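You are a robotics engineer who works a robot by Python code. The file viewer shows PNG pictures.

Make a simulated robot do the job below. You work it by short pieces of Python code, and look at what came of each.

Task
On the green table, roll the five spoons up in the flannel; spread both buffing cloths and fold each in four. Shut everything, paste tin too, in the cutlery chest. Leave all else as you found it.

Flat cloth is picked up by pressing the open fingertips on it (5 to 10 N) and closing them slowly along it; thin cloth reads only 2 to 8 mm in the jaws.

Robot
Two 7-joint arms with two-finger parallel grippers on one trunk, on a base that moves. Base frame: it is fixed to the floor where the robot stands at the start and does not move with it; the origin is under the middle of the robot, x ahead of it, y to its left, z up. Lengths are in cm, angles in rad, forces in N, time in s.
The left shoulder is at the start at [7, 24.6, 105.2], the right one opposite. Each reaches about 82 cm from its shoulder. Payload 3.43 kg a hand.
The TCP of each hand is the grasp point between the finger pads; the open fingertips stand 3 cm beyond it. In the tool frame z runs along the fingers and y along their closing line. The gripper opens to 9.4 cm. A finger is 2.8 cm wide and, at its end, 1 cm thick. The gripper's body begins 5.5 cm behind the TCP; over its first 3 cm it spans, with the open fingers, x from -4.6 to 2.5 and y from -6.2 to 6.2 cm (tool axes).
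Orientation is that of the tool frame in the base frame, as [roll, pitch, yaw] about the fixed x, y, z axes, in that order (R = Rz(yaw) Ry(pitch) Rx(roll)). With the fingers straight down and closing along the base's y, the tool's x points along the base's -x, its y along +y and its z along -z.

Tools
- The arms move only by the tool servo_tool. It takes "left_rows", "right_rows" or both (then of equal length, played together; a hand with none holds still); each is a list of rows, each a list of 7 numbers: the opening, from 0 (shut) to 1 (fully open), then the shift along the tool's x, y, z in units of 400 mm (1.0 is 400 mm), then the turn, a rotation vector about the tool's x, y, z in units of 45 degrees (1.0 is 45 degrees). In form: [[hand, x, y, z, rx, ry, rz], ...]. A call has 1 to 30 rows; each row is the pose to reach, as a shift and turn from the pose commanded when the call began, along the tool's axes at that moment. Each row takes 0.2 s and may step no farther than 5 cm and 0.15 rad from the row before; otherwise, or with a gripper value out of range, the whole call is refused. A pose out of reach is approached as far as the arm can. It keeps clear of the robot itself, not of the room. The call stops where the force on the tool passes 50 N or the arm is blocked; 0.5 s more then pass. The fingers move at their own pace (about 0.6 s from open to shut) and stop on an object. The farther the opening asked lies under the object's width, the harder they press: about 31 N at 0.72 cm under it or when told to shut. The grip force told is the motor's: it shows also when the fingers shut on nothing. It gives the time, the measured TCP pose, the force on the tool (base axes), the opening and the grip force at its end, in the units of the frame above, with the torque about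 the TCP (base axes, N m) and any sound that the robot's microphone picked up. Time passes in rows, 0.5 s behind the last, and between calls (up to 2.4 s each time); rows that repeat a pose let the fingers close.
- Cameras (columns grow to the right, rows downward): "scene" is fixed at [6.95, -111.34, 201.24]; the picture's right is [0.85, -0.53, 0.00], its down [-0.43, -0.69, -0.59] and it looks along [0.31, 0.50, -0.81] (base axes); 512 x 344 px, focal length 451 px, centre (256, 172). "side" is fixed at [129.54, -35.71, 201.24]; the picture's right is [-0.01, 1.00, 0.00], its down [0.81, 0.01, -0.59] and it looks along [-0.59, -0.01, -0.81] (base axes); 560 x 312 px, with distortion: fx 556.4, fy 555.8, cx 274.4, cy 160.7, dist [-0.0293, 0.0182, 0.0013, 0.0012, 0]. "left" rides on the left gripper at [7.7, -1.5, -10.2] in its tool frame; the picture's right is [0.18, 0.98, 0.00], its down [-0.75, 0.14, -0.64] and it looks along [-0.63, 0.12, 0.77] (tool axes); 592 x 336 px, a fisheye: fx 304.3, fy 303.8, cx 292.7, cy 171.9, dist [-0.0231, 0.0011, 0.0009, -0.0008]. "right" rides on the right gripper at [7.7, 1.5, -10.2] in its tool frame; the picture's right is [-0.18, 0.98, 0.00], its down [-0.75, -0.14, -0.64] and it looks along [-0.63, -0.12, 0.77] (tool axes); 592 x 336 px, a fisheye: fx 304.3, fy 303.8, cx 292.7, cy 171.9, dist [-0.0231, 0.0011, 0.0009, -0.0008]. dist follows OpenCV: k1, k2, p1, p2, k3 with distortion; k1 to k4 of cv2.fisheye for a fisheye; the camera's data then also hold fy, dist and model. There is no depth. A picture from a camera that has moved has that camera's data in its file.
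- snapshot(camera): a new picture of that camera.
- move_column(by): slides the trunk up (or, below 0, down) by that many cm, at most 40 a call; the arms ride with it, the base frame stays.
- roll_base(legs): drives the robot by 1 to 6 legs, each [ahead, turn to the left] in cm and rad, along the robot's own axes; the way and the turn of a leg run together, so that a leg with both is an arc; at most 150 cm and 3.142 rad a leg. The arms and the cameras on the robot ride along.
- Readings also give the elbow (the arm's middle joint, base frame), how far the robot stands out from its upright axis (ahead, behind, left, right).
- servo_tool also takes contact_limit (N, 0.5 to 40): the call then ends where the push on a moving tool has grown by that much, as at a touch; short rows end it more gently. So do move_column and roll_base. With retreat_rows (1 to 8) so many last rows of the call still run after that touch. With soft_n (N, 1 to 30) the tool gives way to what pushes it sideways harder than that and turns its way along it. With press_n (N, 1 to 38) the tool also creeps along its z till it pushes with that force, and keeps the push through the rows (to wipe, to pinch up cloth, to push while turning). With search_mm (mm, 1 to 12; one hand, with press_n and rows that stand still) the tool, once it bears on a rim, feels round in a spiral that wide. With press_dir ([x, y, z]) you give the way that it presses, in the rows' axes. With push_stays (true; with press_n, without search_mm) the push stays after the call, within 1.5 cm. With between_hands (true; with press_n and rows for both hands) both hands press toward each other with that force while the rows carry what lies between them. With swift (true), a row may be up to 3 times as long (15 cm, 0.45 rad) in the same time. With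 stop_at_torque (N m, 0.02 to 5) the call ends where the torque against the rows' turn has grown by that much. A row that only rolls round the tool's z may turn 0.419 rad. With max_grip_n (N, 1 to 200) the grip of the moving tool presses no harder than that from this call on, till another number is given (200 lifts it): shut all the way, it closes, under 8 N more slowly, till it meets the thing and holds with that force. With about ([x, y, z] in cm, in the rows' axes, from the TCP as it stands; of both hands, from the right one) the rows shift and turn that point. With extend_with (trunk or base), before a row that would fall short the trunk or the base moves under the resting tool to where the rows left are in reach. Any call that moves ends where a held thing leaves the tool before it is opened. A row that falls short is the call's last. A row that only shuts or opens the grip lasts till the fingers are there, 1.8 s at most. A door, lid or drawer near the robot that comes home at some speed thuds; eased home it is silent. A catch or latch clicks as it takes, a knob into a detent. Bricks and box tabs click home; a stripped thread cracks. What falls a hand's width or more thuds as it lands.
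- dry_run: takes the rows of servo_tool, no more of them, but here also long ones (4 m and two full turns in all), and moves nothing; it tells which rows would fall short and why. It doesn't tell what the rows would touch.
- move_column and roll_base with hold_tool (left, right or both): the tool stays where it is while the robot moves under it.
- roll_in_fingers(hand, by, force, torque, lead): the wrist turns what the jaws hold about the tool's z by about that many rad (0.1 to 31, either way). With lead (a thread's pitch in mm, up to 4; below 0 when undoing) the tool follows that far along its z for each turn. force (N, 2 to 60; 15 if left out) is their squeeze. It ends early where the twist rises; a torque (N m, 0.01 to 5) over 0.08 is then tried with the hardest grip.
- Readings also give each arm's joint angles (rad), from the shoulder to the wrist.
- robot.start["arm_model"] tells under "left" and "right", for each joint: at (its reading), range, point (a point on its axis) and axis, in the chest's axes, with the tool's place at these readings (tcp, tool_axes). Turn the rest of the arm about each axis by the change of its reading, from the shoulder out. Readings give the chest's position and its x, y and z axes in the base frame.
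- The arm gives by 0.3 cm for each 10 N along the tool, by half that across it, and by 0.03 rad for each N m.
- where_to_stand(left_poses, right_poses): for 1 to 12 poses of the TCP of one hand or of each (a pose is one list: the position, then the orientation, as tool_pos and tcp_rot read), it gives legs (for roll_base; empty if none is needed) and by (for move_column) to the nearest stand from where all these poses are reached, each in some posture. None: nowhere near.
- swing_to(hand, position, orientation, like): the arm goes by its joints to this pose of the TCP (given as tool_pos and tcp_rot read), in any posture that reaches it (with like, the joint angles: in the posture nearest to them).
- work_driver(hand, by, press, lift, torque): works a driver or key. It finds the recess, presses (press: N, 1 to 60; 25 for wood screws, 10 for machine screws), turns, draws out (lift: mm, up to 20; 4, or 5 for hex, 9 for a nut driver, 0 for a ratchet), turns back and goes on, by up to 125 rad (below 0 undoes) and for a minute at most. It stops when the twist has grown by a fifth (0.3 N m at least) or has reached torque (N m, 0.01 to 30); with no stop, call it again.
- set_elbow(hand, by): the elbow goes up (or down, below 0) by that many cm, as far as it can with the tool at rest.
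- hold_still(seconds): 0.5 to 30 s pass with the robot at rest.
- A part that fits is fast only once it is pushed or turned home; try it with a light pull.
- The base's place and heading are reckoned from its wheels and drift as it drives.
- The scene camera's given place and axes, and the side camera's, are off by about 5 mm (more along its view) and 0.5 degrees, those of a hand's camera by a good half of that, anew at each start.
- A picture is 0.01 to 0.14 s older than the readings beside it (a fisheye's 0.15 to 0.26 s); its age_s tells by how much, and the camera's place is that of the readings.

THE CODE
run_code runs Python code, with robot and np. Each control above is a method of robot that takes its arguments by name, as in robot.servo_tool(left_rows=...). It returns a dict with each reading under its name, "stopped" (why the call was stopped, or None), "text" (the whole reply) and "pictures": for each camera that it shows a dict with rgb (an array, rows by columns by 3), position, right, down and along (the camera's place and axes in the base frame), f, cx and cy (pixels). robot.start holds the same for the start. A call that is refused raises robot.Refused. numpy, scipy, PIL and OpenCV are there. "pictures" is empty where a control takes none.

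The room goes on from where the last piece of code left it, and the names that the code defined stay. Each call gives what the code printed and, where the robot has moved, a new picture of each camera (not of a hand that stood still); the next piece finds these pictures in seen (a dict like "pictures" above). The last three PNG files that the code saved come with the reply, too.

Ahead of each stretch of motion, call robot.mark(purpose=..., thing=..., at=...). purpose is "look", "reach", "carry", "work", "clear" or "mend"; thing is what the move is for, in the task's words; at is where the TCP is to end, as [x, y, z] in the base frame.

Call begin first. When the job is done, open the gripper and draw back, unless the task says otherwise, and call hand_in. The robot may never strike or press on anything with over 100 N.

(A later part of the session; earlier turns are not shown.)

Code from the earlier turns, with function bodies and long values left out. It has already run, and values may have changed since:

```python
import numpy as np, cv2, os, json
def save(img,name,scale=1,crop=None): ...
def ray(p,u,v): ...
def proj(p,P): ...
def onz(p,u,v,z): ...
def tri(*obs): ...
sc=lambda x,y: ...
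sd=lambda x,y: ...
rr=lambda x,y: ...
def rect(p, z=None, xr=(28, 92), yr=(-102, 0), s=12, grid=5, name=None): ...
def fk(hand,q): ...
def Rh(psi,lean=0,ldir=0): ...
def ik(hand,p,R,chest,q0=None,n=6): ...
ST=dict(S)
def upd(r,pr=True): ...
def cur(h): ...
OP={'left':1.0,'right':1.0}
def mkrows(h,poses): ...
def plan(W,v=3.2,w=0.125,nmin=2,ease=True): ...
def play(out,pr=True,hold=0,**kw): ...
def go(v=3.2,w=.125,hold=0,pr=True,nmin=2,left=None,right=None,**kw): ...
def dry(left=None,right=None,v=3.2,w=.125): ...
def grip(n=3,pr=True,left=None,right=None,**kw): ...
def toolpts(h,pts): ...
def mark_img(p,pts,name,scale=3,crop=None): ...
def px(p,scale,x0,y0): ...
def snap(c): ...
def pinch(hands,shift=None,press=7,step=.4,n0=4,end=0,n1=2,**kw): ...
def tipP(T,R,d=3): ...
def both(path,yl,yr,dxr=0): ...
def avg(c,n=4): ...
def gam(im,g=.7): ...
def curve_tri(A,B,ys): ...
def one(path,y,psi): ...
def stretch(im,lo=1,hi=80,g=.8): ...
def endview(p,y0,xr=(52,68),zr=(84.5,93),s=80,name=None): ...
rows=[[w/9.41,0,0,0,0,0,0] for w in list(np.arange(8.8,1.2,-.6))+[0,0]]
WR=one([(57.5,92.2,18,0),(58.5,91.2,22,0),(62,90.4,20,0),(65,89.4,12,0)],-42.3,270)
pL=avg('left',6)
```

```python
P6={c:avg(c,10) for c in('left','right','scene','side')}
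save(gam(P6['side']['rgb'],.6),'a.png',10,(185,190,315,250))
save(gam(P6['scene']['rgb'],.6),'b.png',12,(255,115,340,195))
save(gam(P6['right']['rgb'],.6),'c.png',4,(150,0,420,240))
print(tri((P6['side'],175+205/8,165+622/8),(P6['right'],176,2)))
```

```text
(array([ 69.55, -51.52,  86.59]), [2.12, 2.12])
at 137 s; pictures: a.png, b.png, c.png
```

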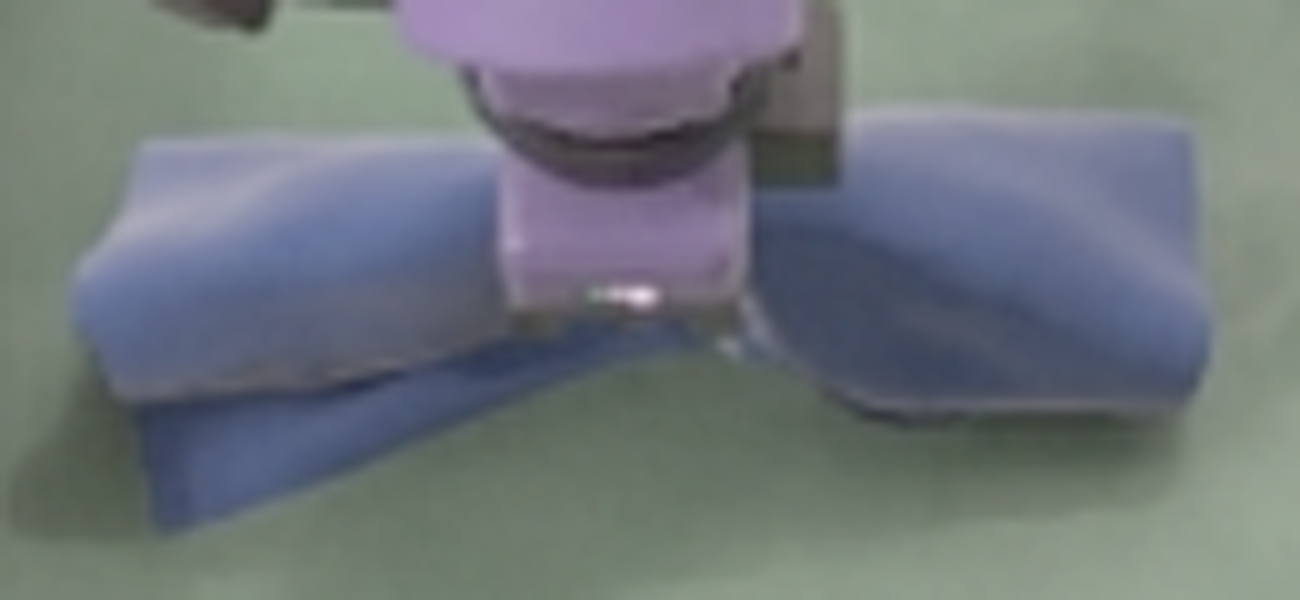

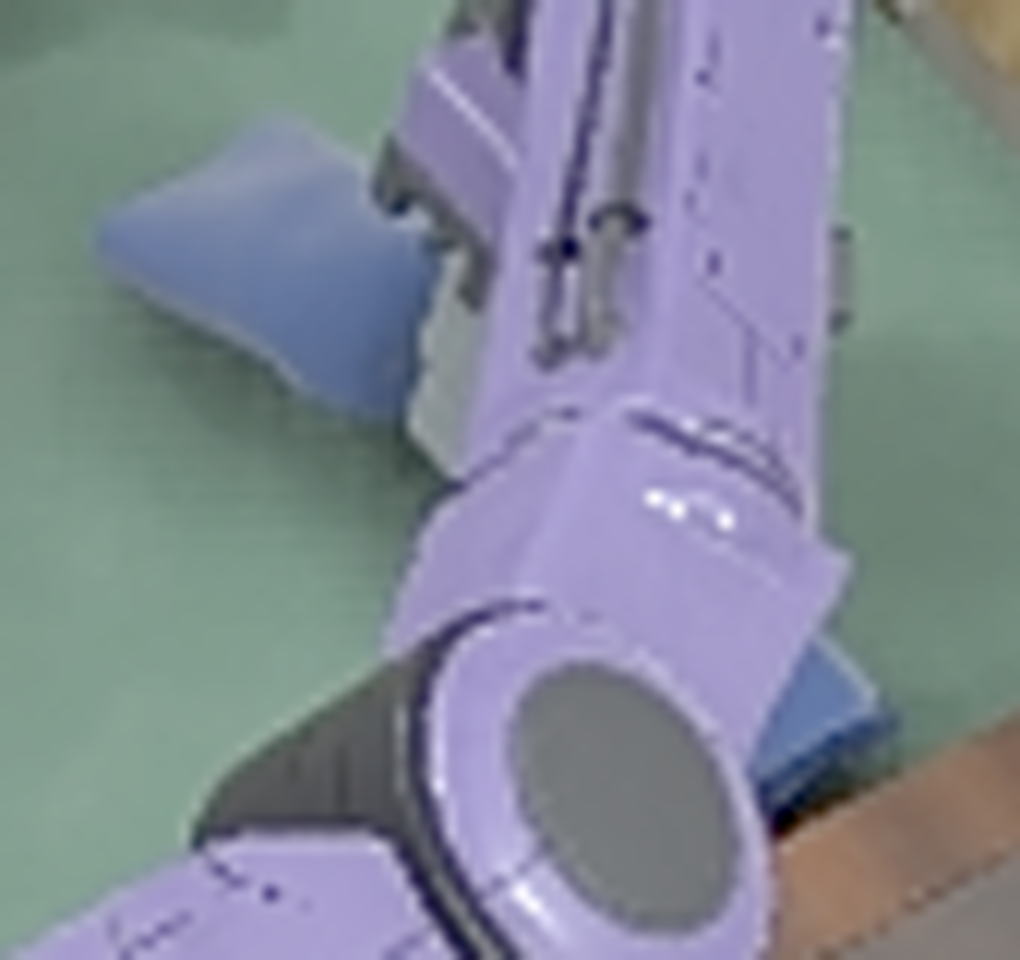

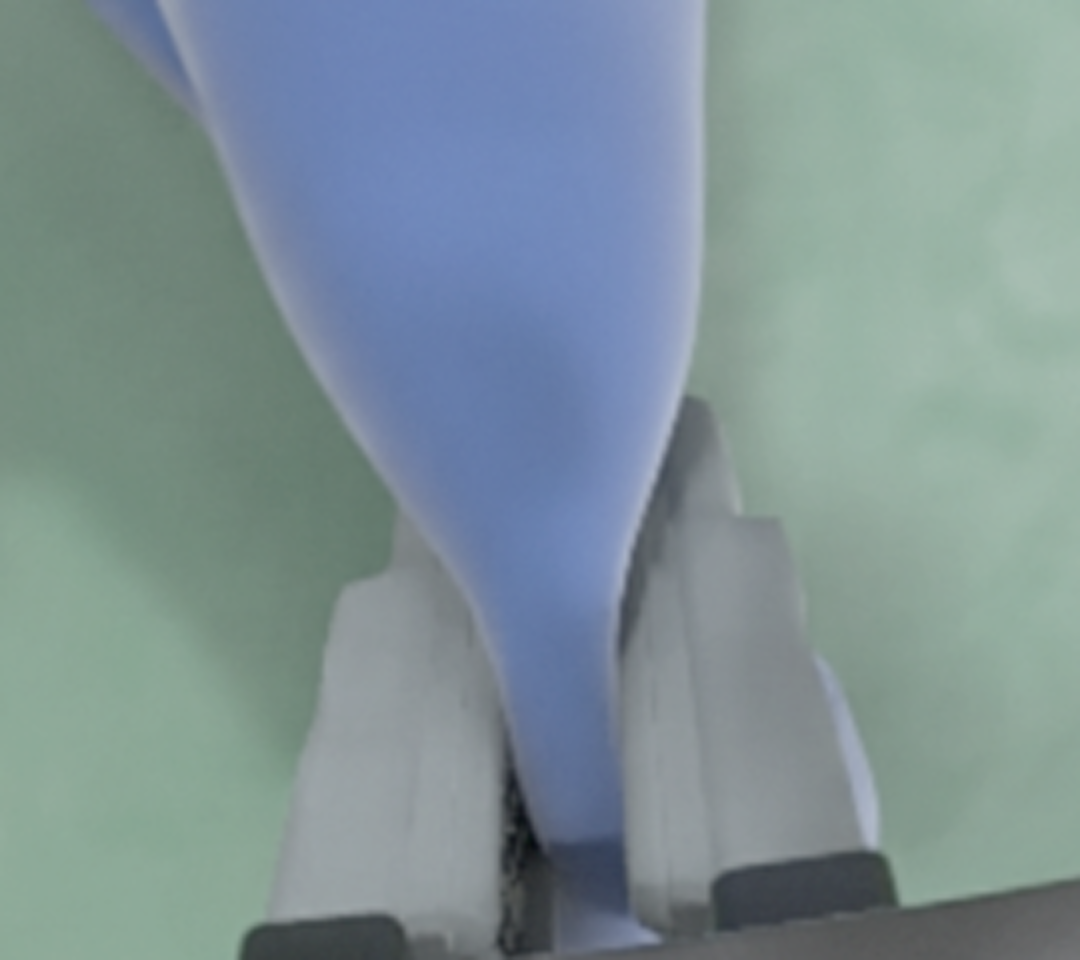

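```python
robot.mark(purpose='work',thing='flannel roll',at=[69.5,-42.5,89.3])
WR=one([(66,90.8,-5,0),(68.5,91.2,-30,0),(71,90.3,-52,0),(72,88.6,-60,0)],-42.5,270)
dry(right=WR+one([(72,87.7,-60,0),(68,88.5,-60,4)],-42.5,270))
r=go(right=WR,v=1.5,w=.11,max_grip_n=20)
pL=snap('left');endview(pL,-28,xr=(60,82),zr=(84.5,96),s=50,name='a.png')
save(gam(snap('side')['rgb']),'c.png',8,(175,180,335,270))
save(gam(snap('scene')['rgb'],.7),'b.png',10,(250,105,350,200))
```

```text
14 rows; every row is in reach
t 140.4 stopped: None
  left [61.23, -20.46, 92.53] [3.14, 0.7, 1.571] F [-0.3, -1.6, 0.1] w 9.41 g 0.0 q [ 0.73  1.13  2.13  1.6  -0.82 -1.36 -1.01] el [30.3, 1.8, 115.0]
  right [69.34, -42.51, 90.58] [-2.077, 0.005, -1.573] F [0.6, 0.4, 12.6] w 0.64 g 18.0 q [ 1.07  0.13  1.4   1.42 -2.7  -1.54  0.64] el [45.2, -73.4, 110.5]
at 142 s; pictures: scene, right, side, a.png, c.png, b.png
```

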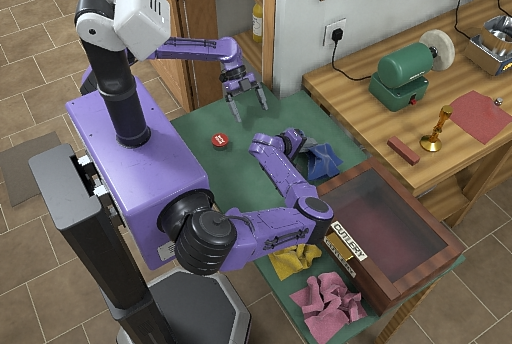

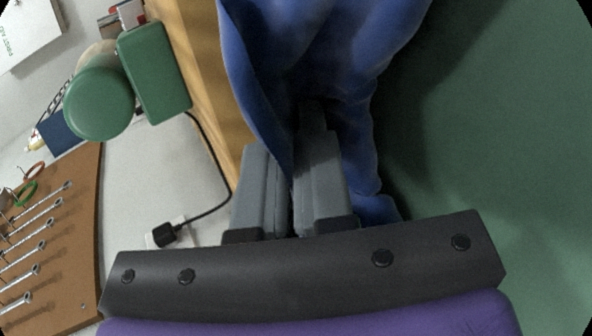

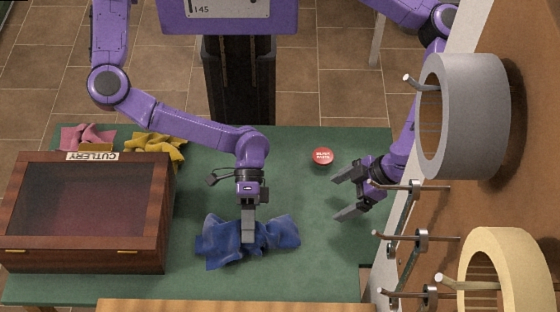

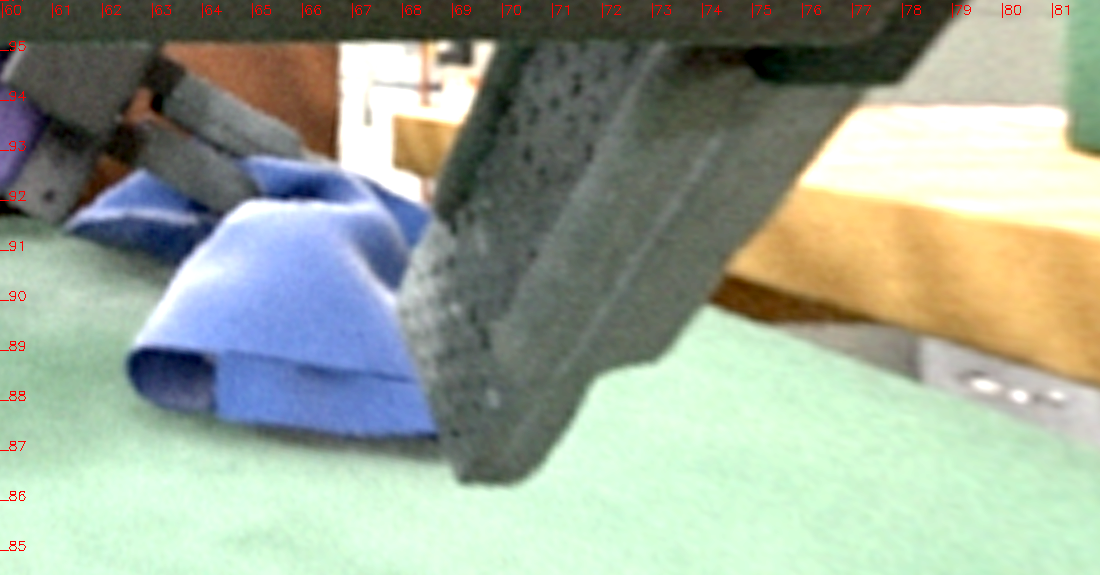

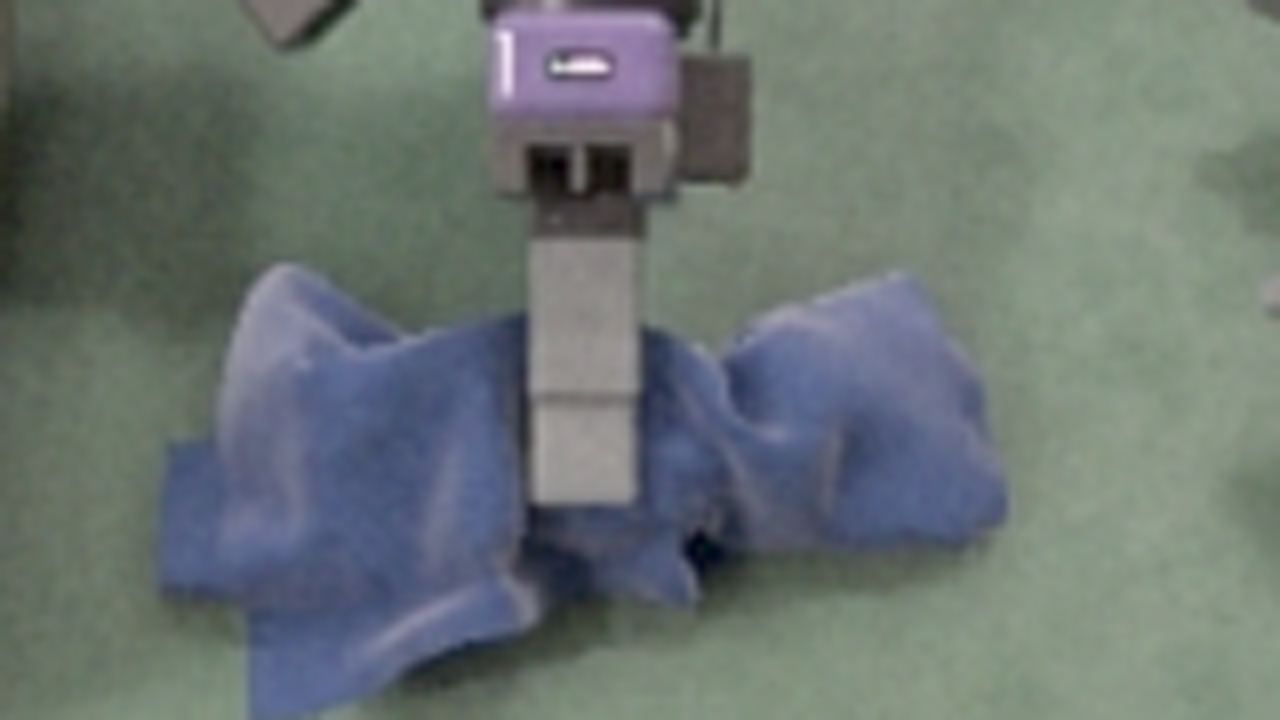

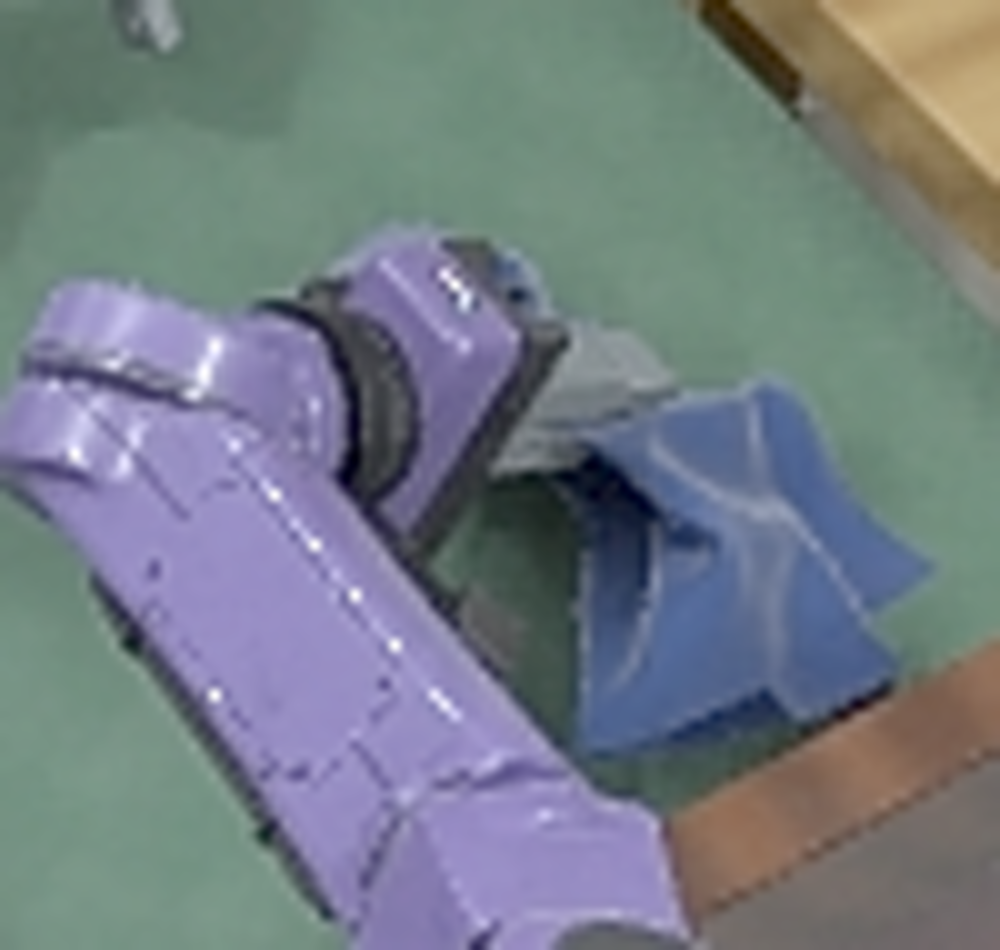

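```python
robot.mark(purpose='mend',thing='flannel roll',at=[60,-48,100])
WR=one([(71.7,90.2,-60,1.6),(70.5,91,-58,3),(67,93,-50,3.5),(63,97,-20,3.5)],-42.5,270)
r=go(right=WR,v=1.5,w=.11,max_grip_n=200)
P7={c:avg(c,6) for c in('left','right','scene','side')}
save(gam(P7['side']['rgb'],.7),'a.png',9,(180,200,320,280))
save(gam(P7['scene']['rgb'],.7),'b.png',10,(250,105,350,200))
save(gam(P7['right']['rgb'],.7),'c.png',3.5,(60,0,400,250))
```

```text
t 144.2 stopped: None
  left [61.33, -20.49, 92.52] [3.142, 0.7, 1.572] F [-0.3, -1.1, -0.4] w 9.41 g 0.2 q [ 0.73  1.13  2.13  1.6  -0.82 -1.36 -1.01] el [30.3, 1.9, 115.0]
  right [62.17, -42.49, 99.44] [-2.803, -0.005, -1.566] F [0.7, 0.4, 0.3] w 3.29 g 0.1 q [ 1.22  0.18  1.72  1.61 -1.6  -1.96  0.44] el [47.3, -74.8, 115.2]
at 144 s; pictures: scene, right, side, a.png, b.png, c.png
```

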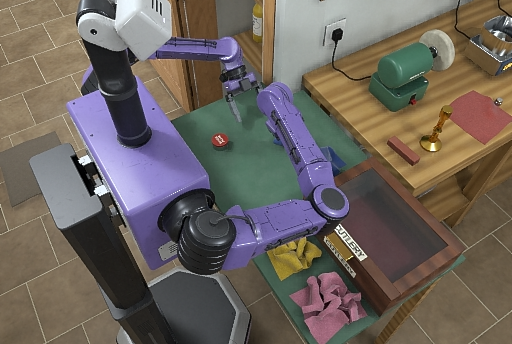

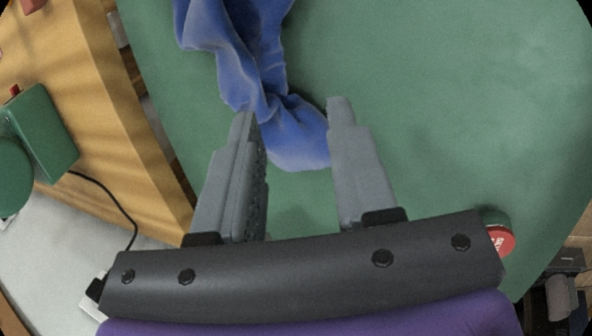

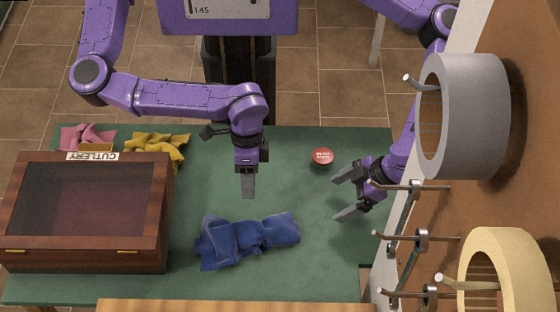

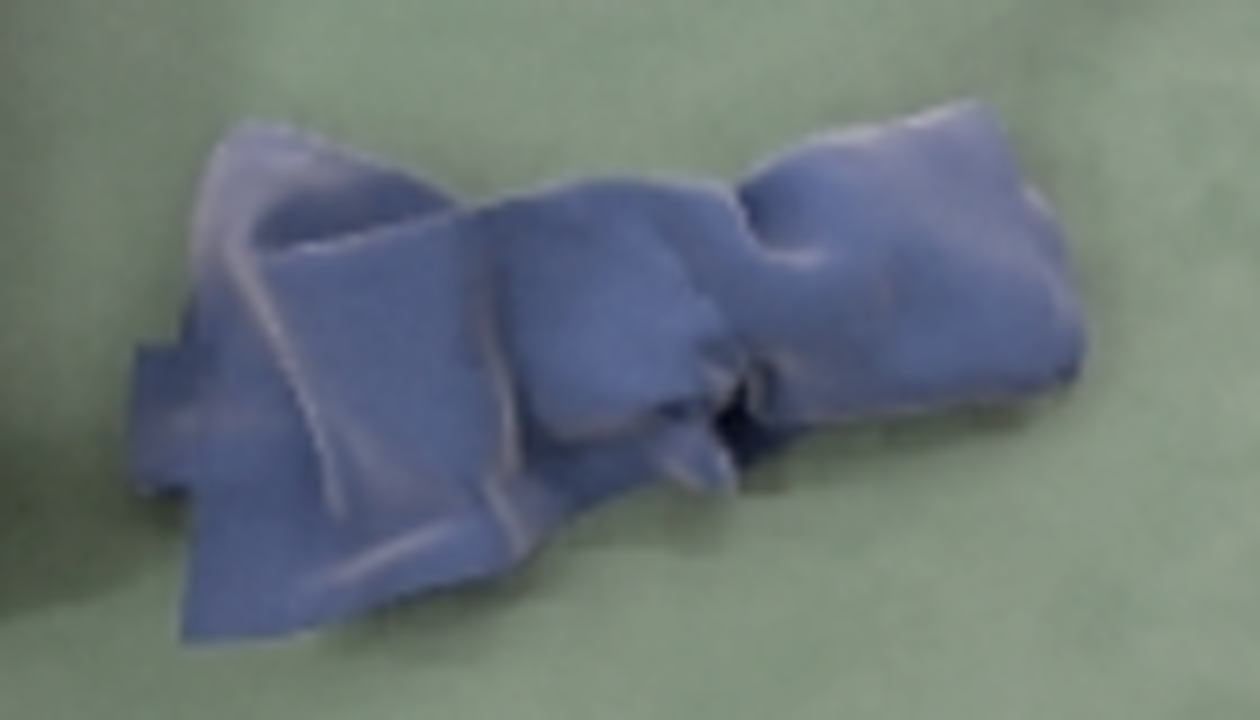

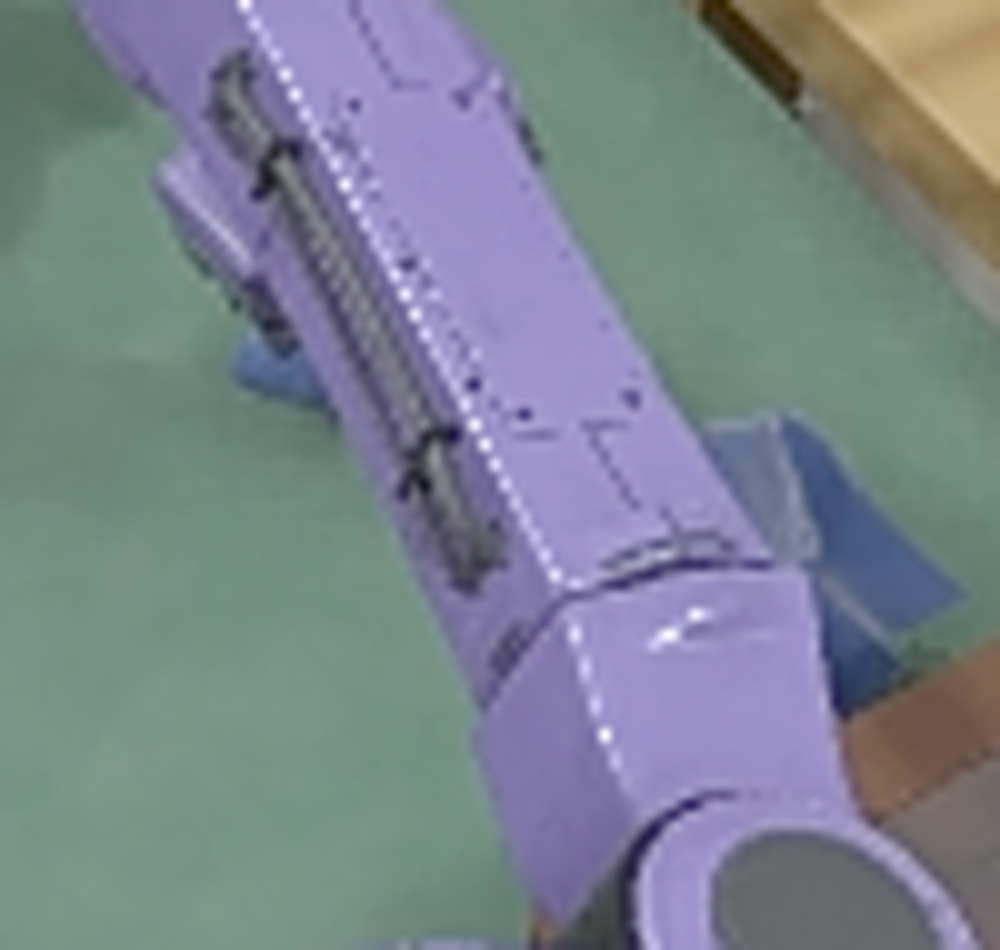

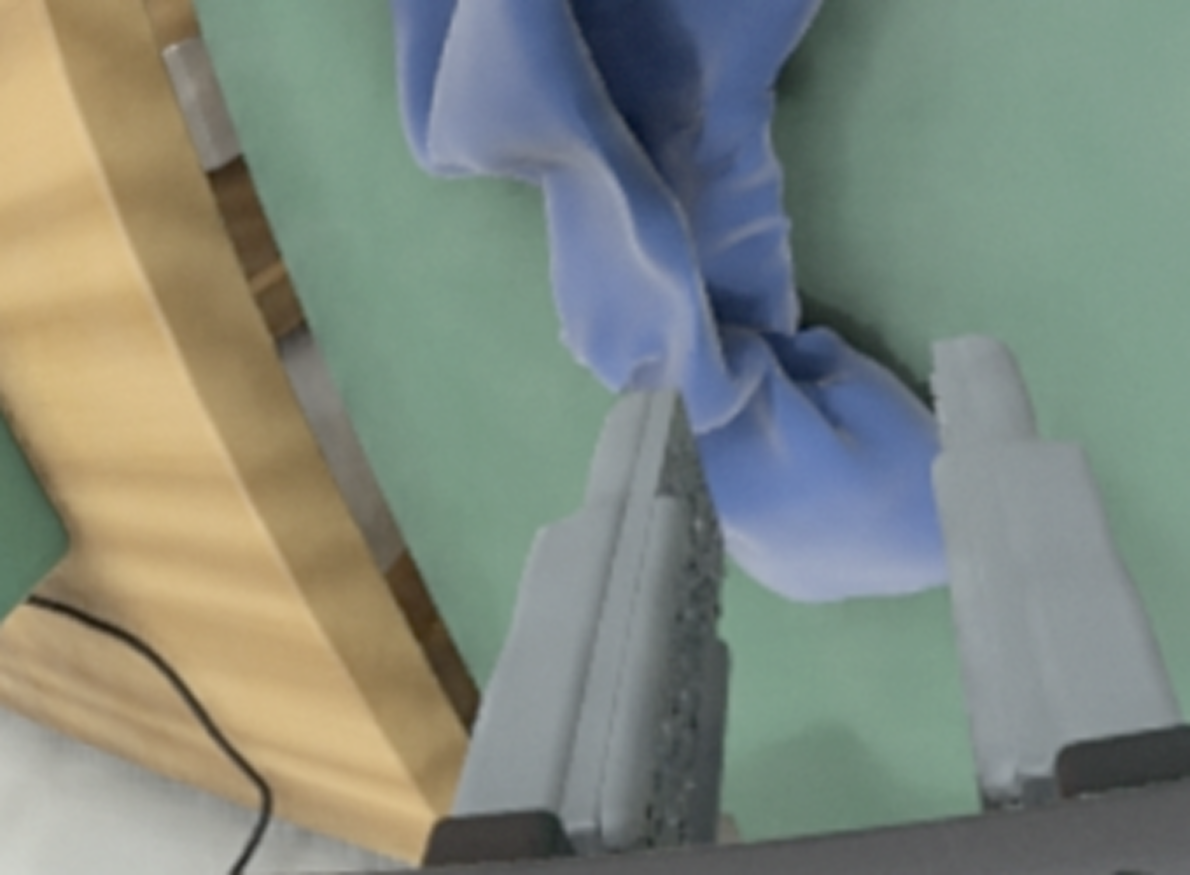

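```python
S_=px(P7['side'],9,180,200);C_=px(P7['scene'],10,250,105)
print('corner',tri(S_(183,641),C_(965,595)),'edge kink',tri(S_(515,560),C_(790,415)))
rect(P7['side'],z=87.3,xr=(58,84),yr=(-62,-26),s=32,grid=2,name='a.png')
rect(P7['right'],z=88,xr=(58,84),yr=(-62,-26),s=32,grid=2,name='b.png')
```

```text
corner (array([ 76.94, -53.15,  86.27]), [0.01, 0.01]) edge kink (array([ 75.56, -45.07,  87.99]), [0.25, 0.25])
at 144 s; pictures: a.png, b.png
```

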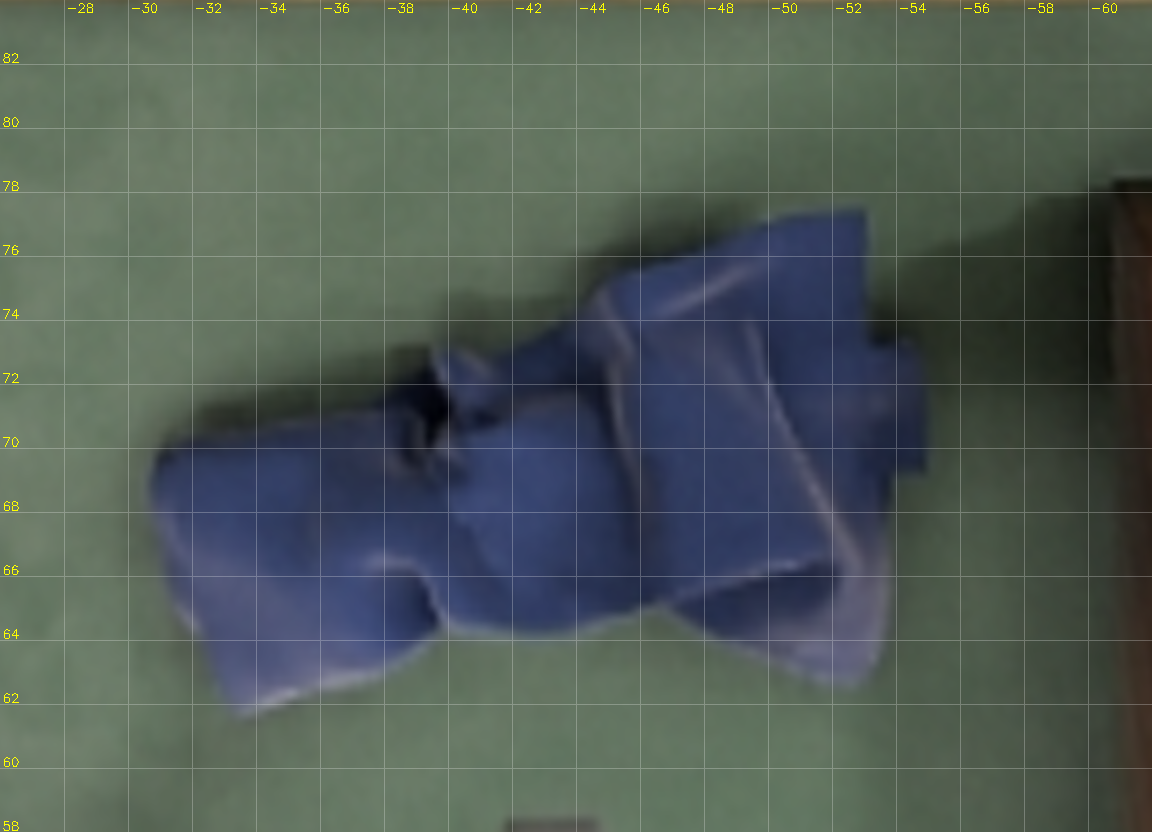

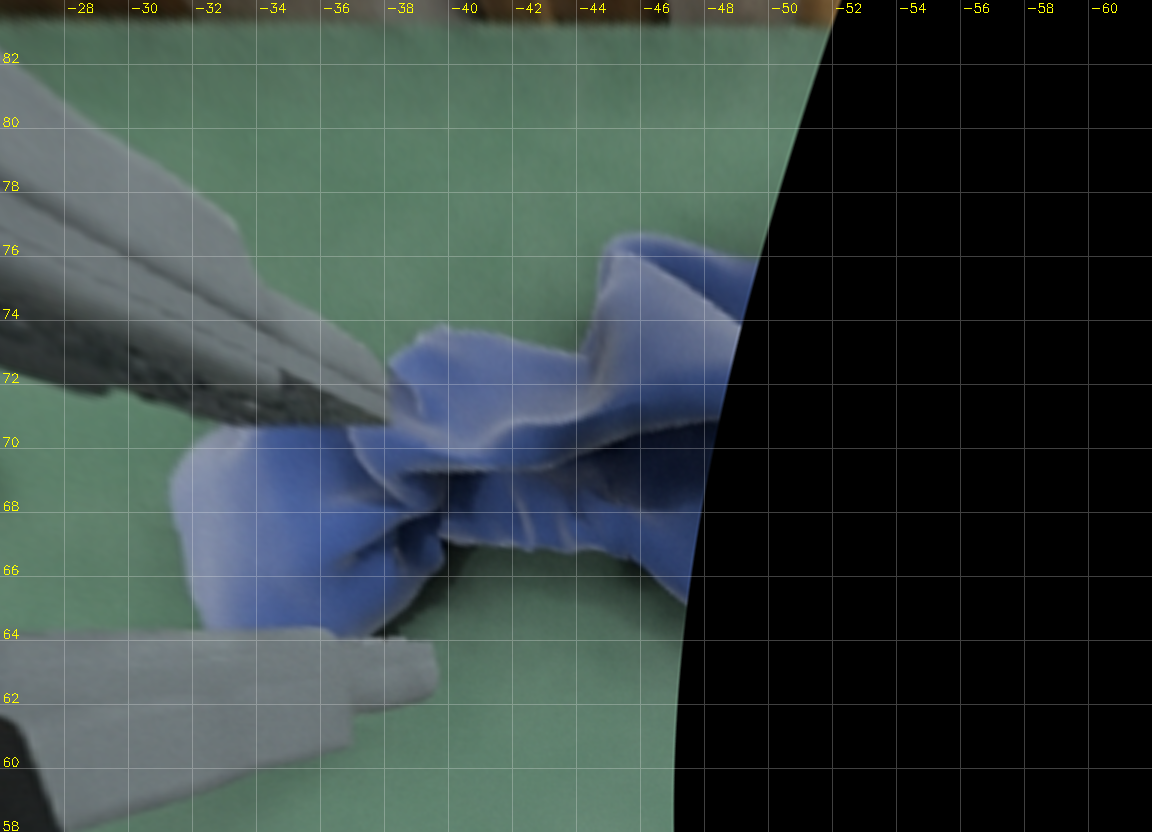

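```python
robot.mark(purpose='mend',thing='flannel',at=[75,-51.2,89.1])
RA=Rh(185,-6)
WR=[([68,-46,100.5],Rh(228,-12),4),(tipP([75.2,-51.2,92],RA),RA,4.4)]
WL=[([64,-24,96.5],Rh(90,25,90),7),([70.5,-31.5,97.5],Rh(90,5,90),6)]
dry(left=WL+[(None,None,None)],right=WR+[(tipP([75.2,-51.2,86],RA),RA,4.4)])
r=go(left=WL,right=WR)
P8={c:avg(c,4) for c in('left','right','scene','side')}
save(gam(P8['left']['rgb'],.7),'a.png',4,(140,0,460,230))
save(gam(P8['right']['rgb'],.7),'b.png',2.6,(80,0,592,240))
rect(P8['right'],z=86.6,xr=(64,84),yr=(-62,-36),s=36,grid=1,name='c.png')
```

```text
16 rows; every row is in reach
t 147.8 stopped: None
  left [70.44, -31.54, 97.46] [3.14, 0.082, 1.569] F [-0.9, 0.2, -0.3] w 5.98 g 0.0 q [ 1.22  0.59  1.84  1.38 -1.22 -1.85 -0.24] el [43.8, -9.5, 116.8]
  right [74.84, -51.26, 94.88] [-3.136, 0.101, -3.06] F [-0.2, 0.3, 0.5] w 4.49 g 0.0 q [ 1.22  0.12  1.85  0.95 -1.5  -1.78  1.27] el [47.4, -73.2, 115.6]
at 148 s; pictures: scene, right, left, side, a.png, b.png, c.png
```

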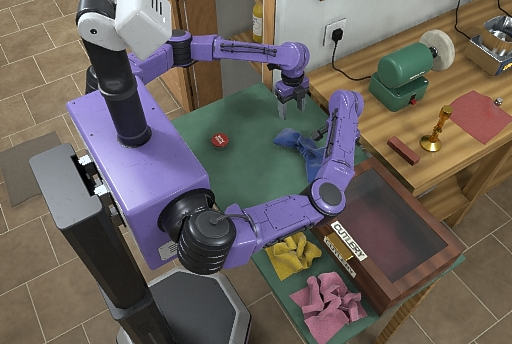

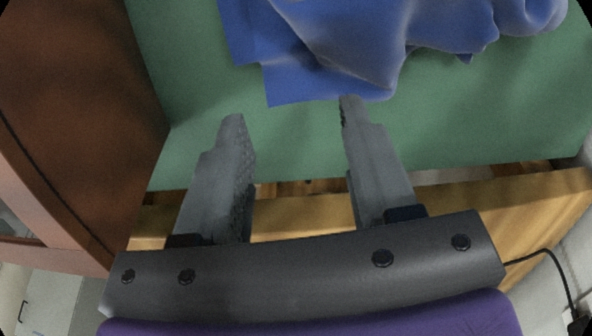

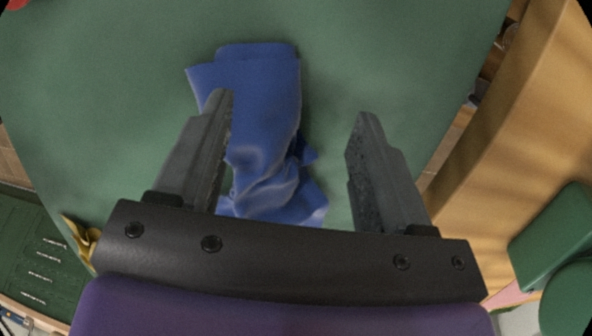

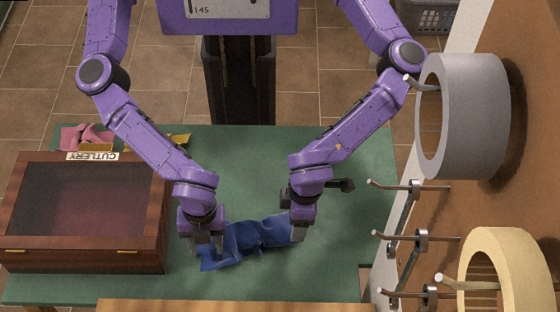

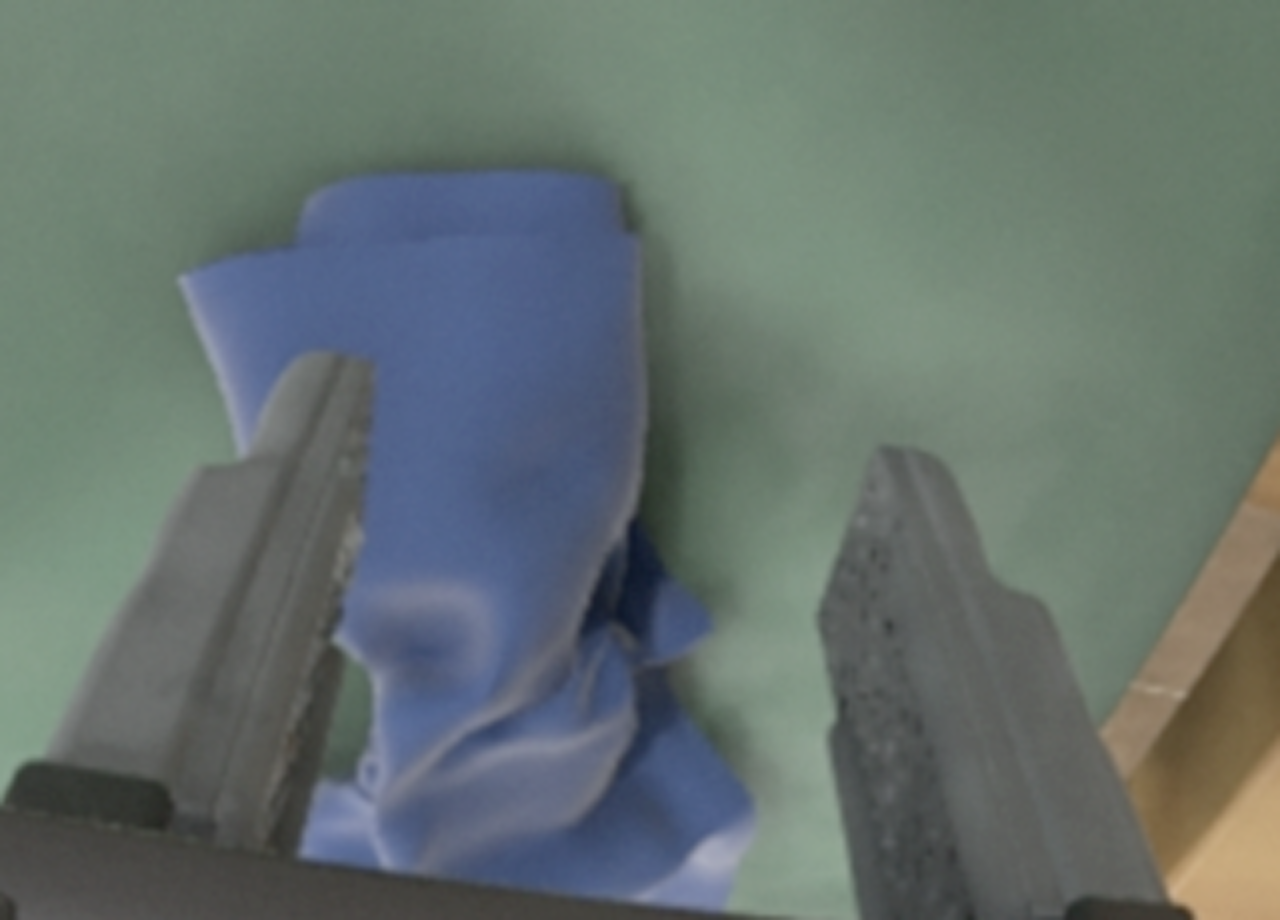

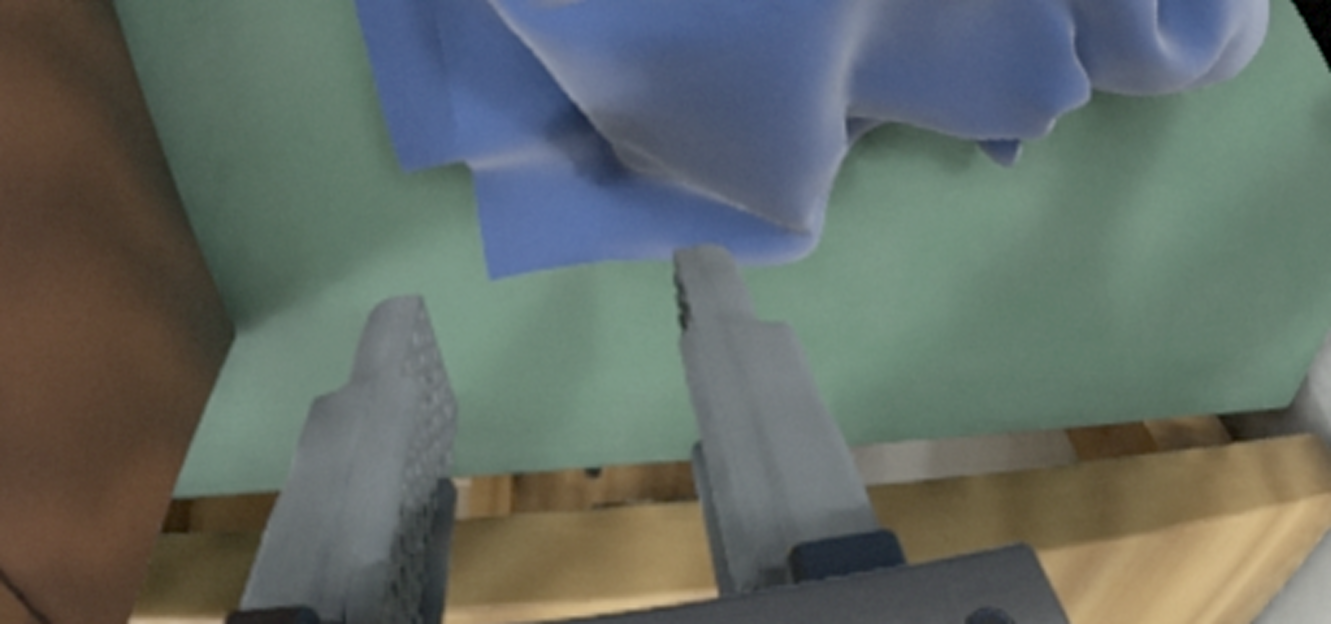

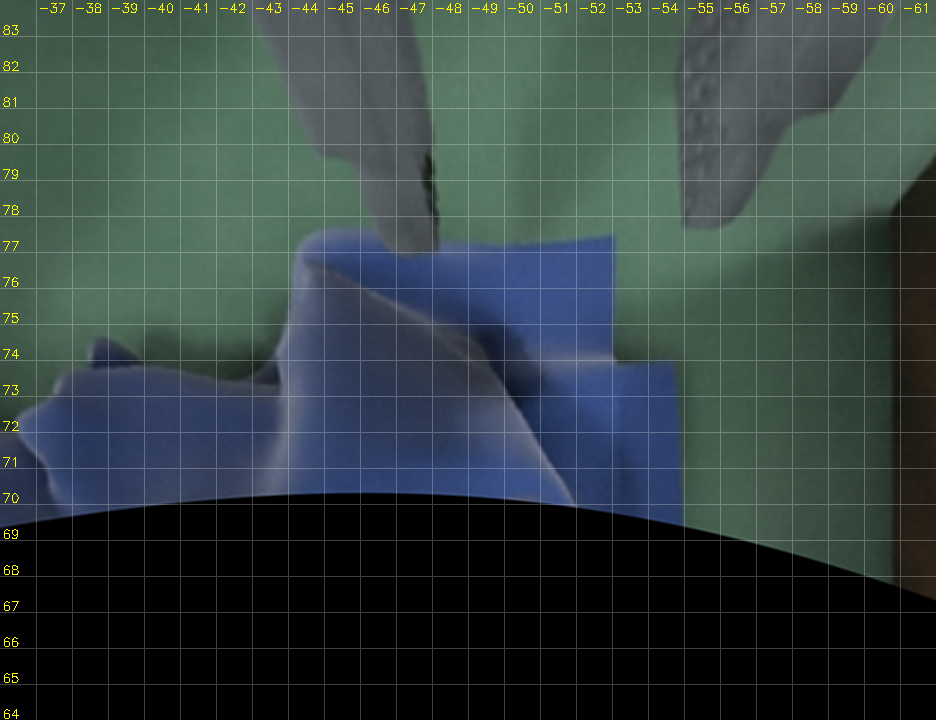

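```python
RA=Rh(180,-3)
r=go(right=[(tipP([75.8,-50.7,86.6],RA),RA,3.6)],v=1.6,pr=False)
r=pinch(['right'],n0=2,n1=3,press=6)
assert ST['right_gripper_width']>.1
WR=[(tipP([75,-50.7,89.5],RA),RA,0),(tipP([71.5,-50.7,94],RA),Rh(180,-8),0),(tipP([66,-50.7,96],RA),Rh(180,-12),0)]
r=go(right=WR,v=1.6,contact_limit=6)
P9={c:snap(c) for c in('left','right','scene','side')}
save(gam(P9['left']['rgb'],.7),'a.png',4,(140,0,460,230))
save(gam(P9['side']['rgb'],.7),'b.png',8,(170,180,330,280))
```

```text
t 152.2 stopped: None
  left [70.38, -31.55, 97.51] [3.14, 0.082, 1.569] F [-0.5, 0.6, 0.1] w 5.98 g 0.0 q [ 1.22  0.59  1.84  1.38 -1.22 -1.85 -0.24] el [43.8, -9.5, 116.8]
  right [75.65, -50.68, 89.16] [-3.14, 0.054, -3.135] F [0.7, -0.8, 6.6] w 0.53 g 25.5 q [ 1.2  -0.05  1.79  0.6  -1.52 -1.62  1.13] el [46.9, -68.2, 115.0]

t 158.9 stopped: None
  left [70.44, -31.55, 97.46] [3.14, 0.082, 1.569] F [-0.3, 0.6, 0.0] w 5.98 g 0.0 q [ 1.22  0.59  1.84  1.38 -1.22 -1.85 -0.24] el [43.8, -9.5, 116.8]
  right [65.89, -50.76, 98.73] [3.14, 0.208, 3.138] F [0.6, 0.3, 0.4] w 0.51 g 24.7 q [ 1.25  0.38  1.74  1.59 -1.46 -1.87  1.77] el [46.6, -80.6, 116.6]
at 159 s; pictures: scene, right, side, a.png, b.png
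```

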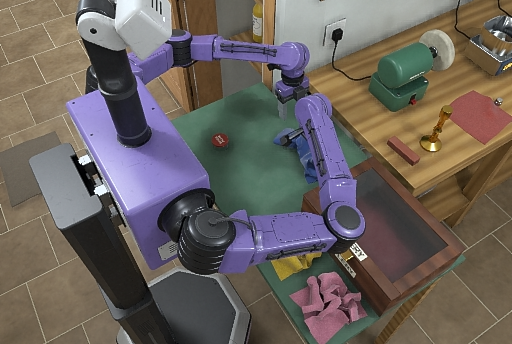

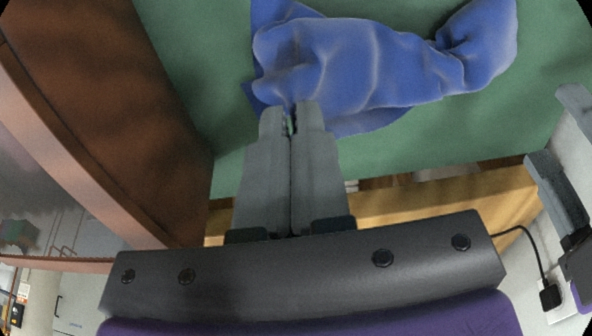

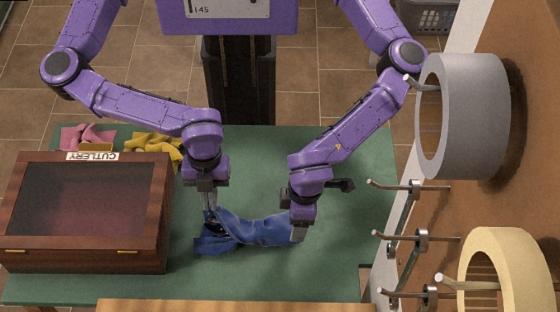

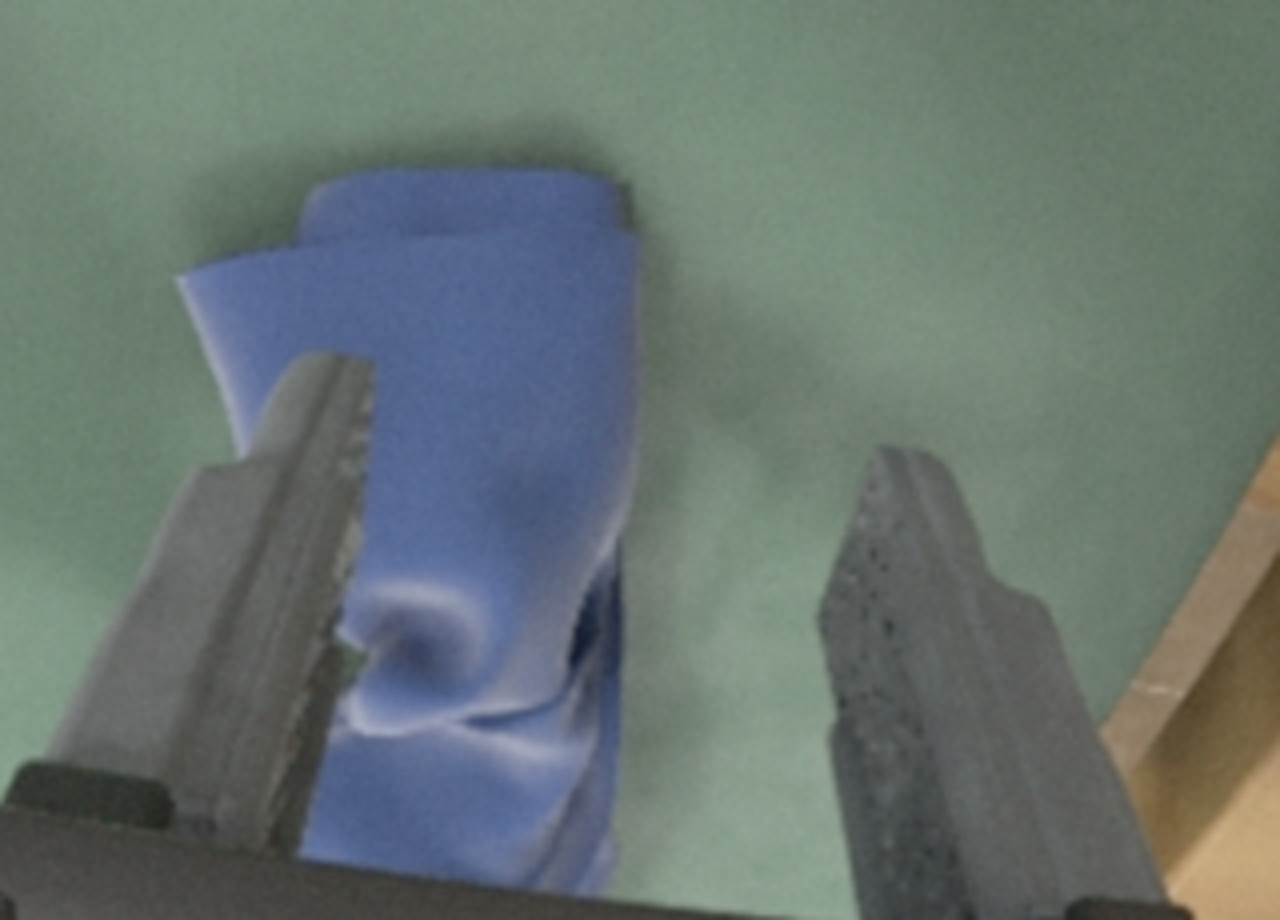

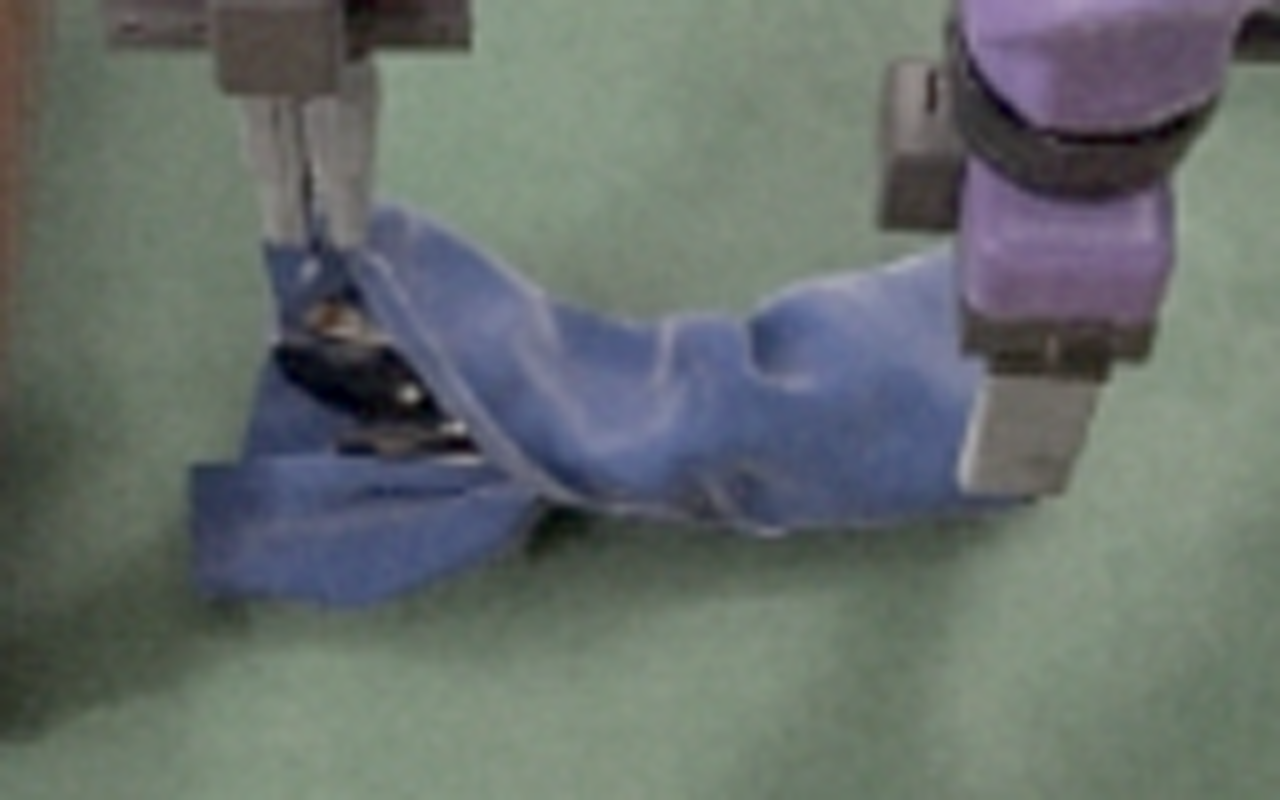

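```python
RA=Rh(180,-12)
r=go(right=[(tipP([61,-49.5,96.5],RA),RA,0),(tipP([56,-48.5,95],RA),RA,0)],v=1.6,contact_limit=6)
P9={c:snap(c) for c in('left','right','scene','side')}
save(gam(P9['left']['rgb'],.7),'a.png',3.5,(60,0,420,240))
save(gam(P9['side']['rgb'],.7),'b.png',8,(170,160,330,270))
```

```text
t 163.9 stopped: None
  left [70.45, -31.53, 97.46] [3.14, 0.082, 1.569] F [-0.9, 0.2, -0.1] w 5.98 g 0.0 q [ 1.22  0.59  1.84  1.38 -1.22 -1.85 -0.24] el [43.8, -9.5, 116.8]
  right [55.41, -48.43, 97.95] [-3.142, 0.206, 3.138] F [1.5, 0.7, -0.1] w 0.21 g 30.9 q [ 1.25  0.42  1.63  1.93 -1.44 -1.94  2.12] el [46.2, -81.6, 116.3]
at 164 s; pictures: scene, right, side, a.png, b.png
```

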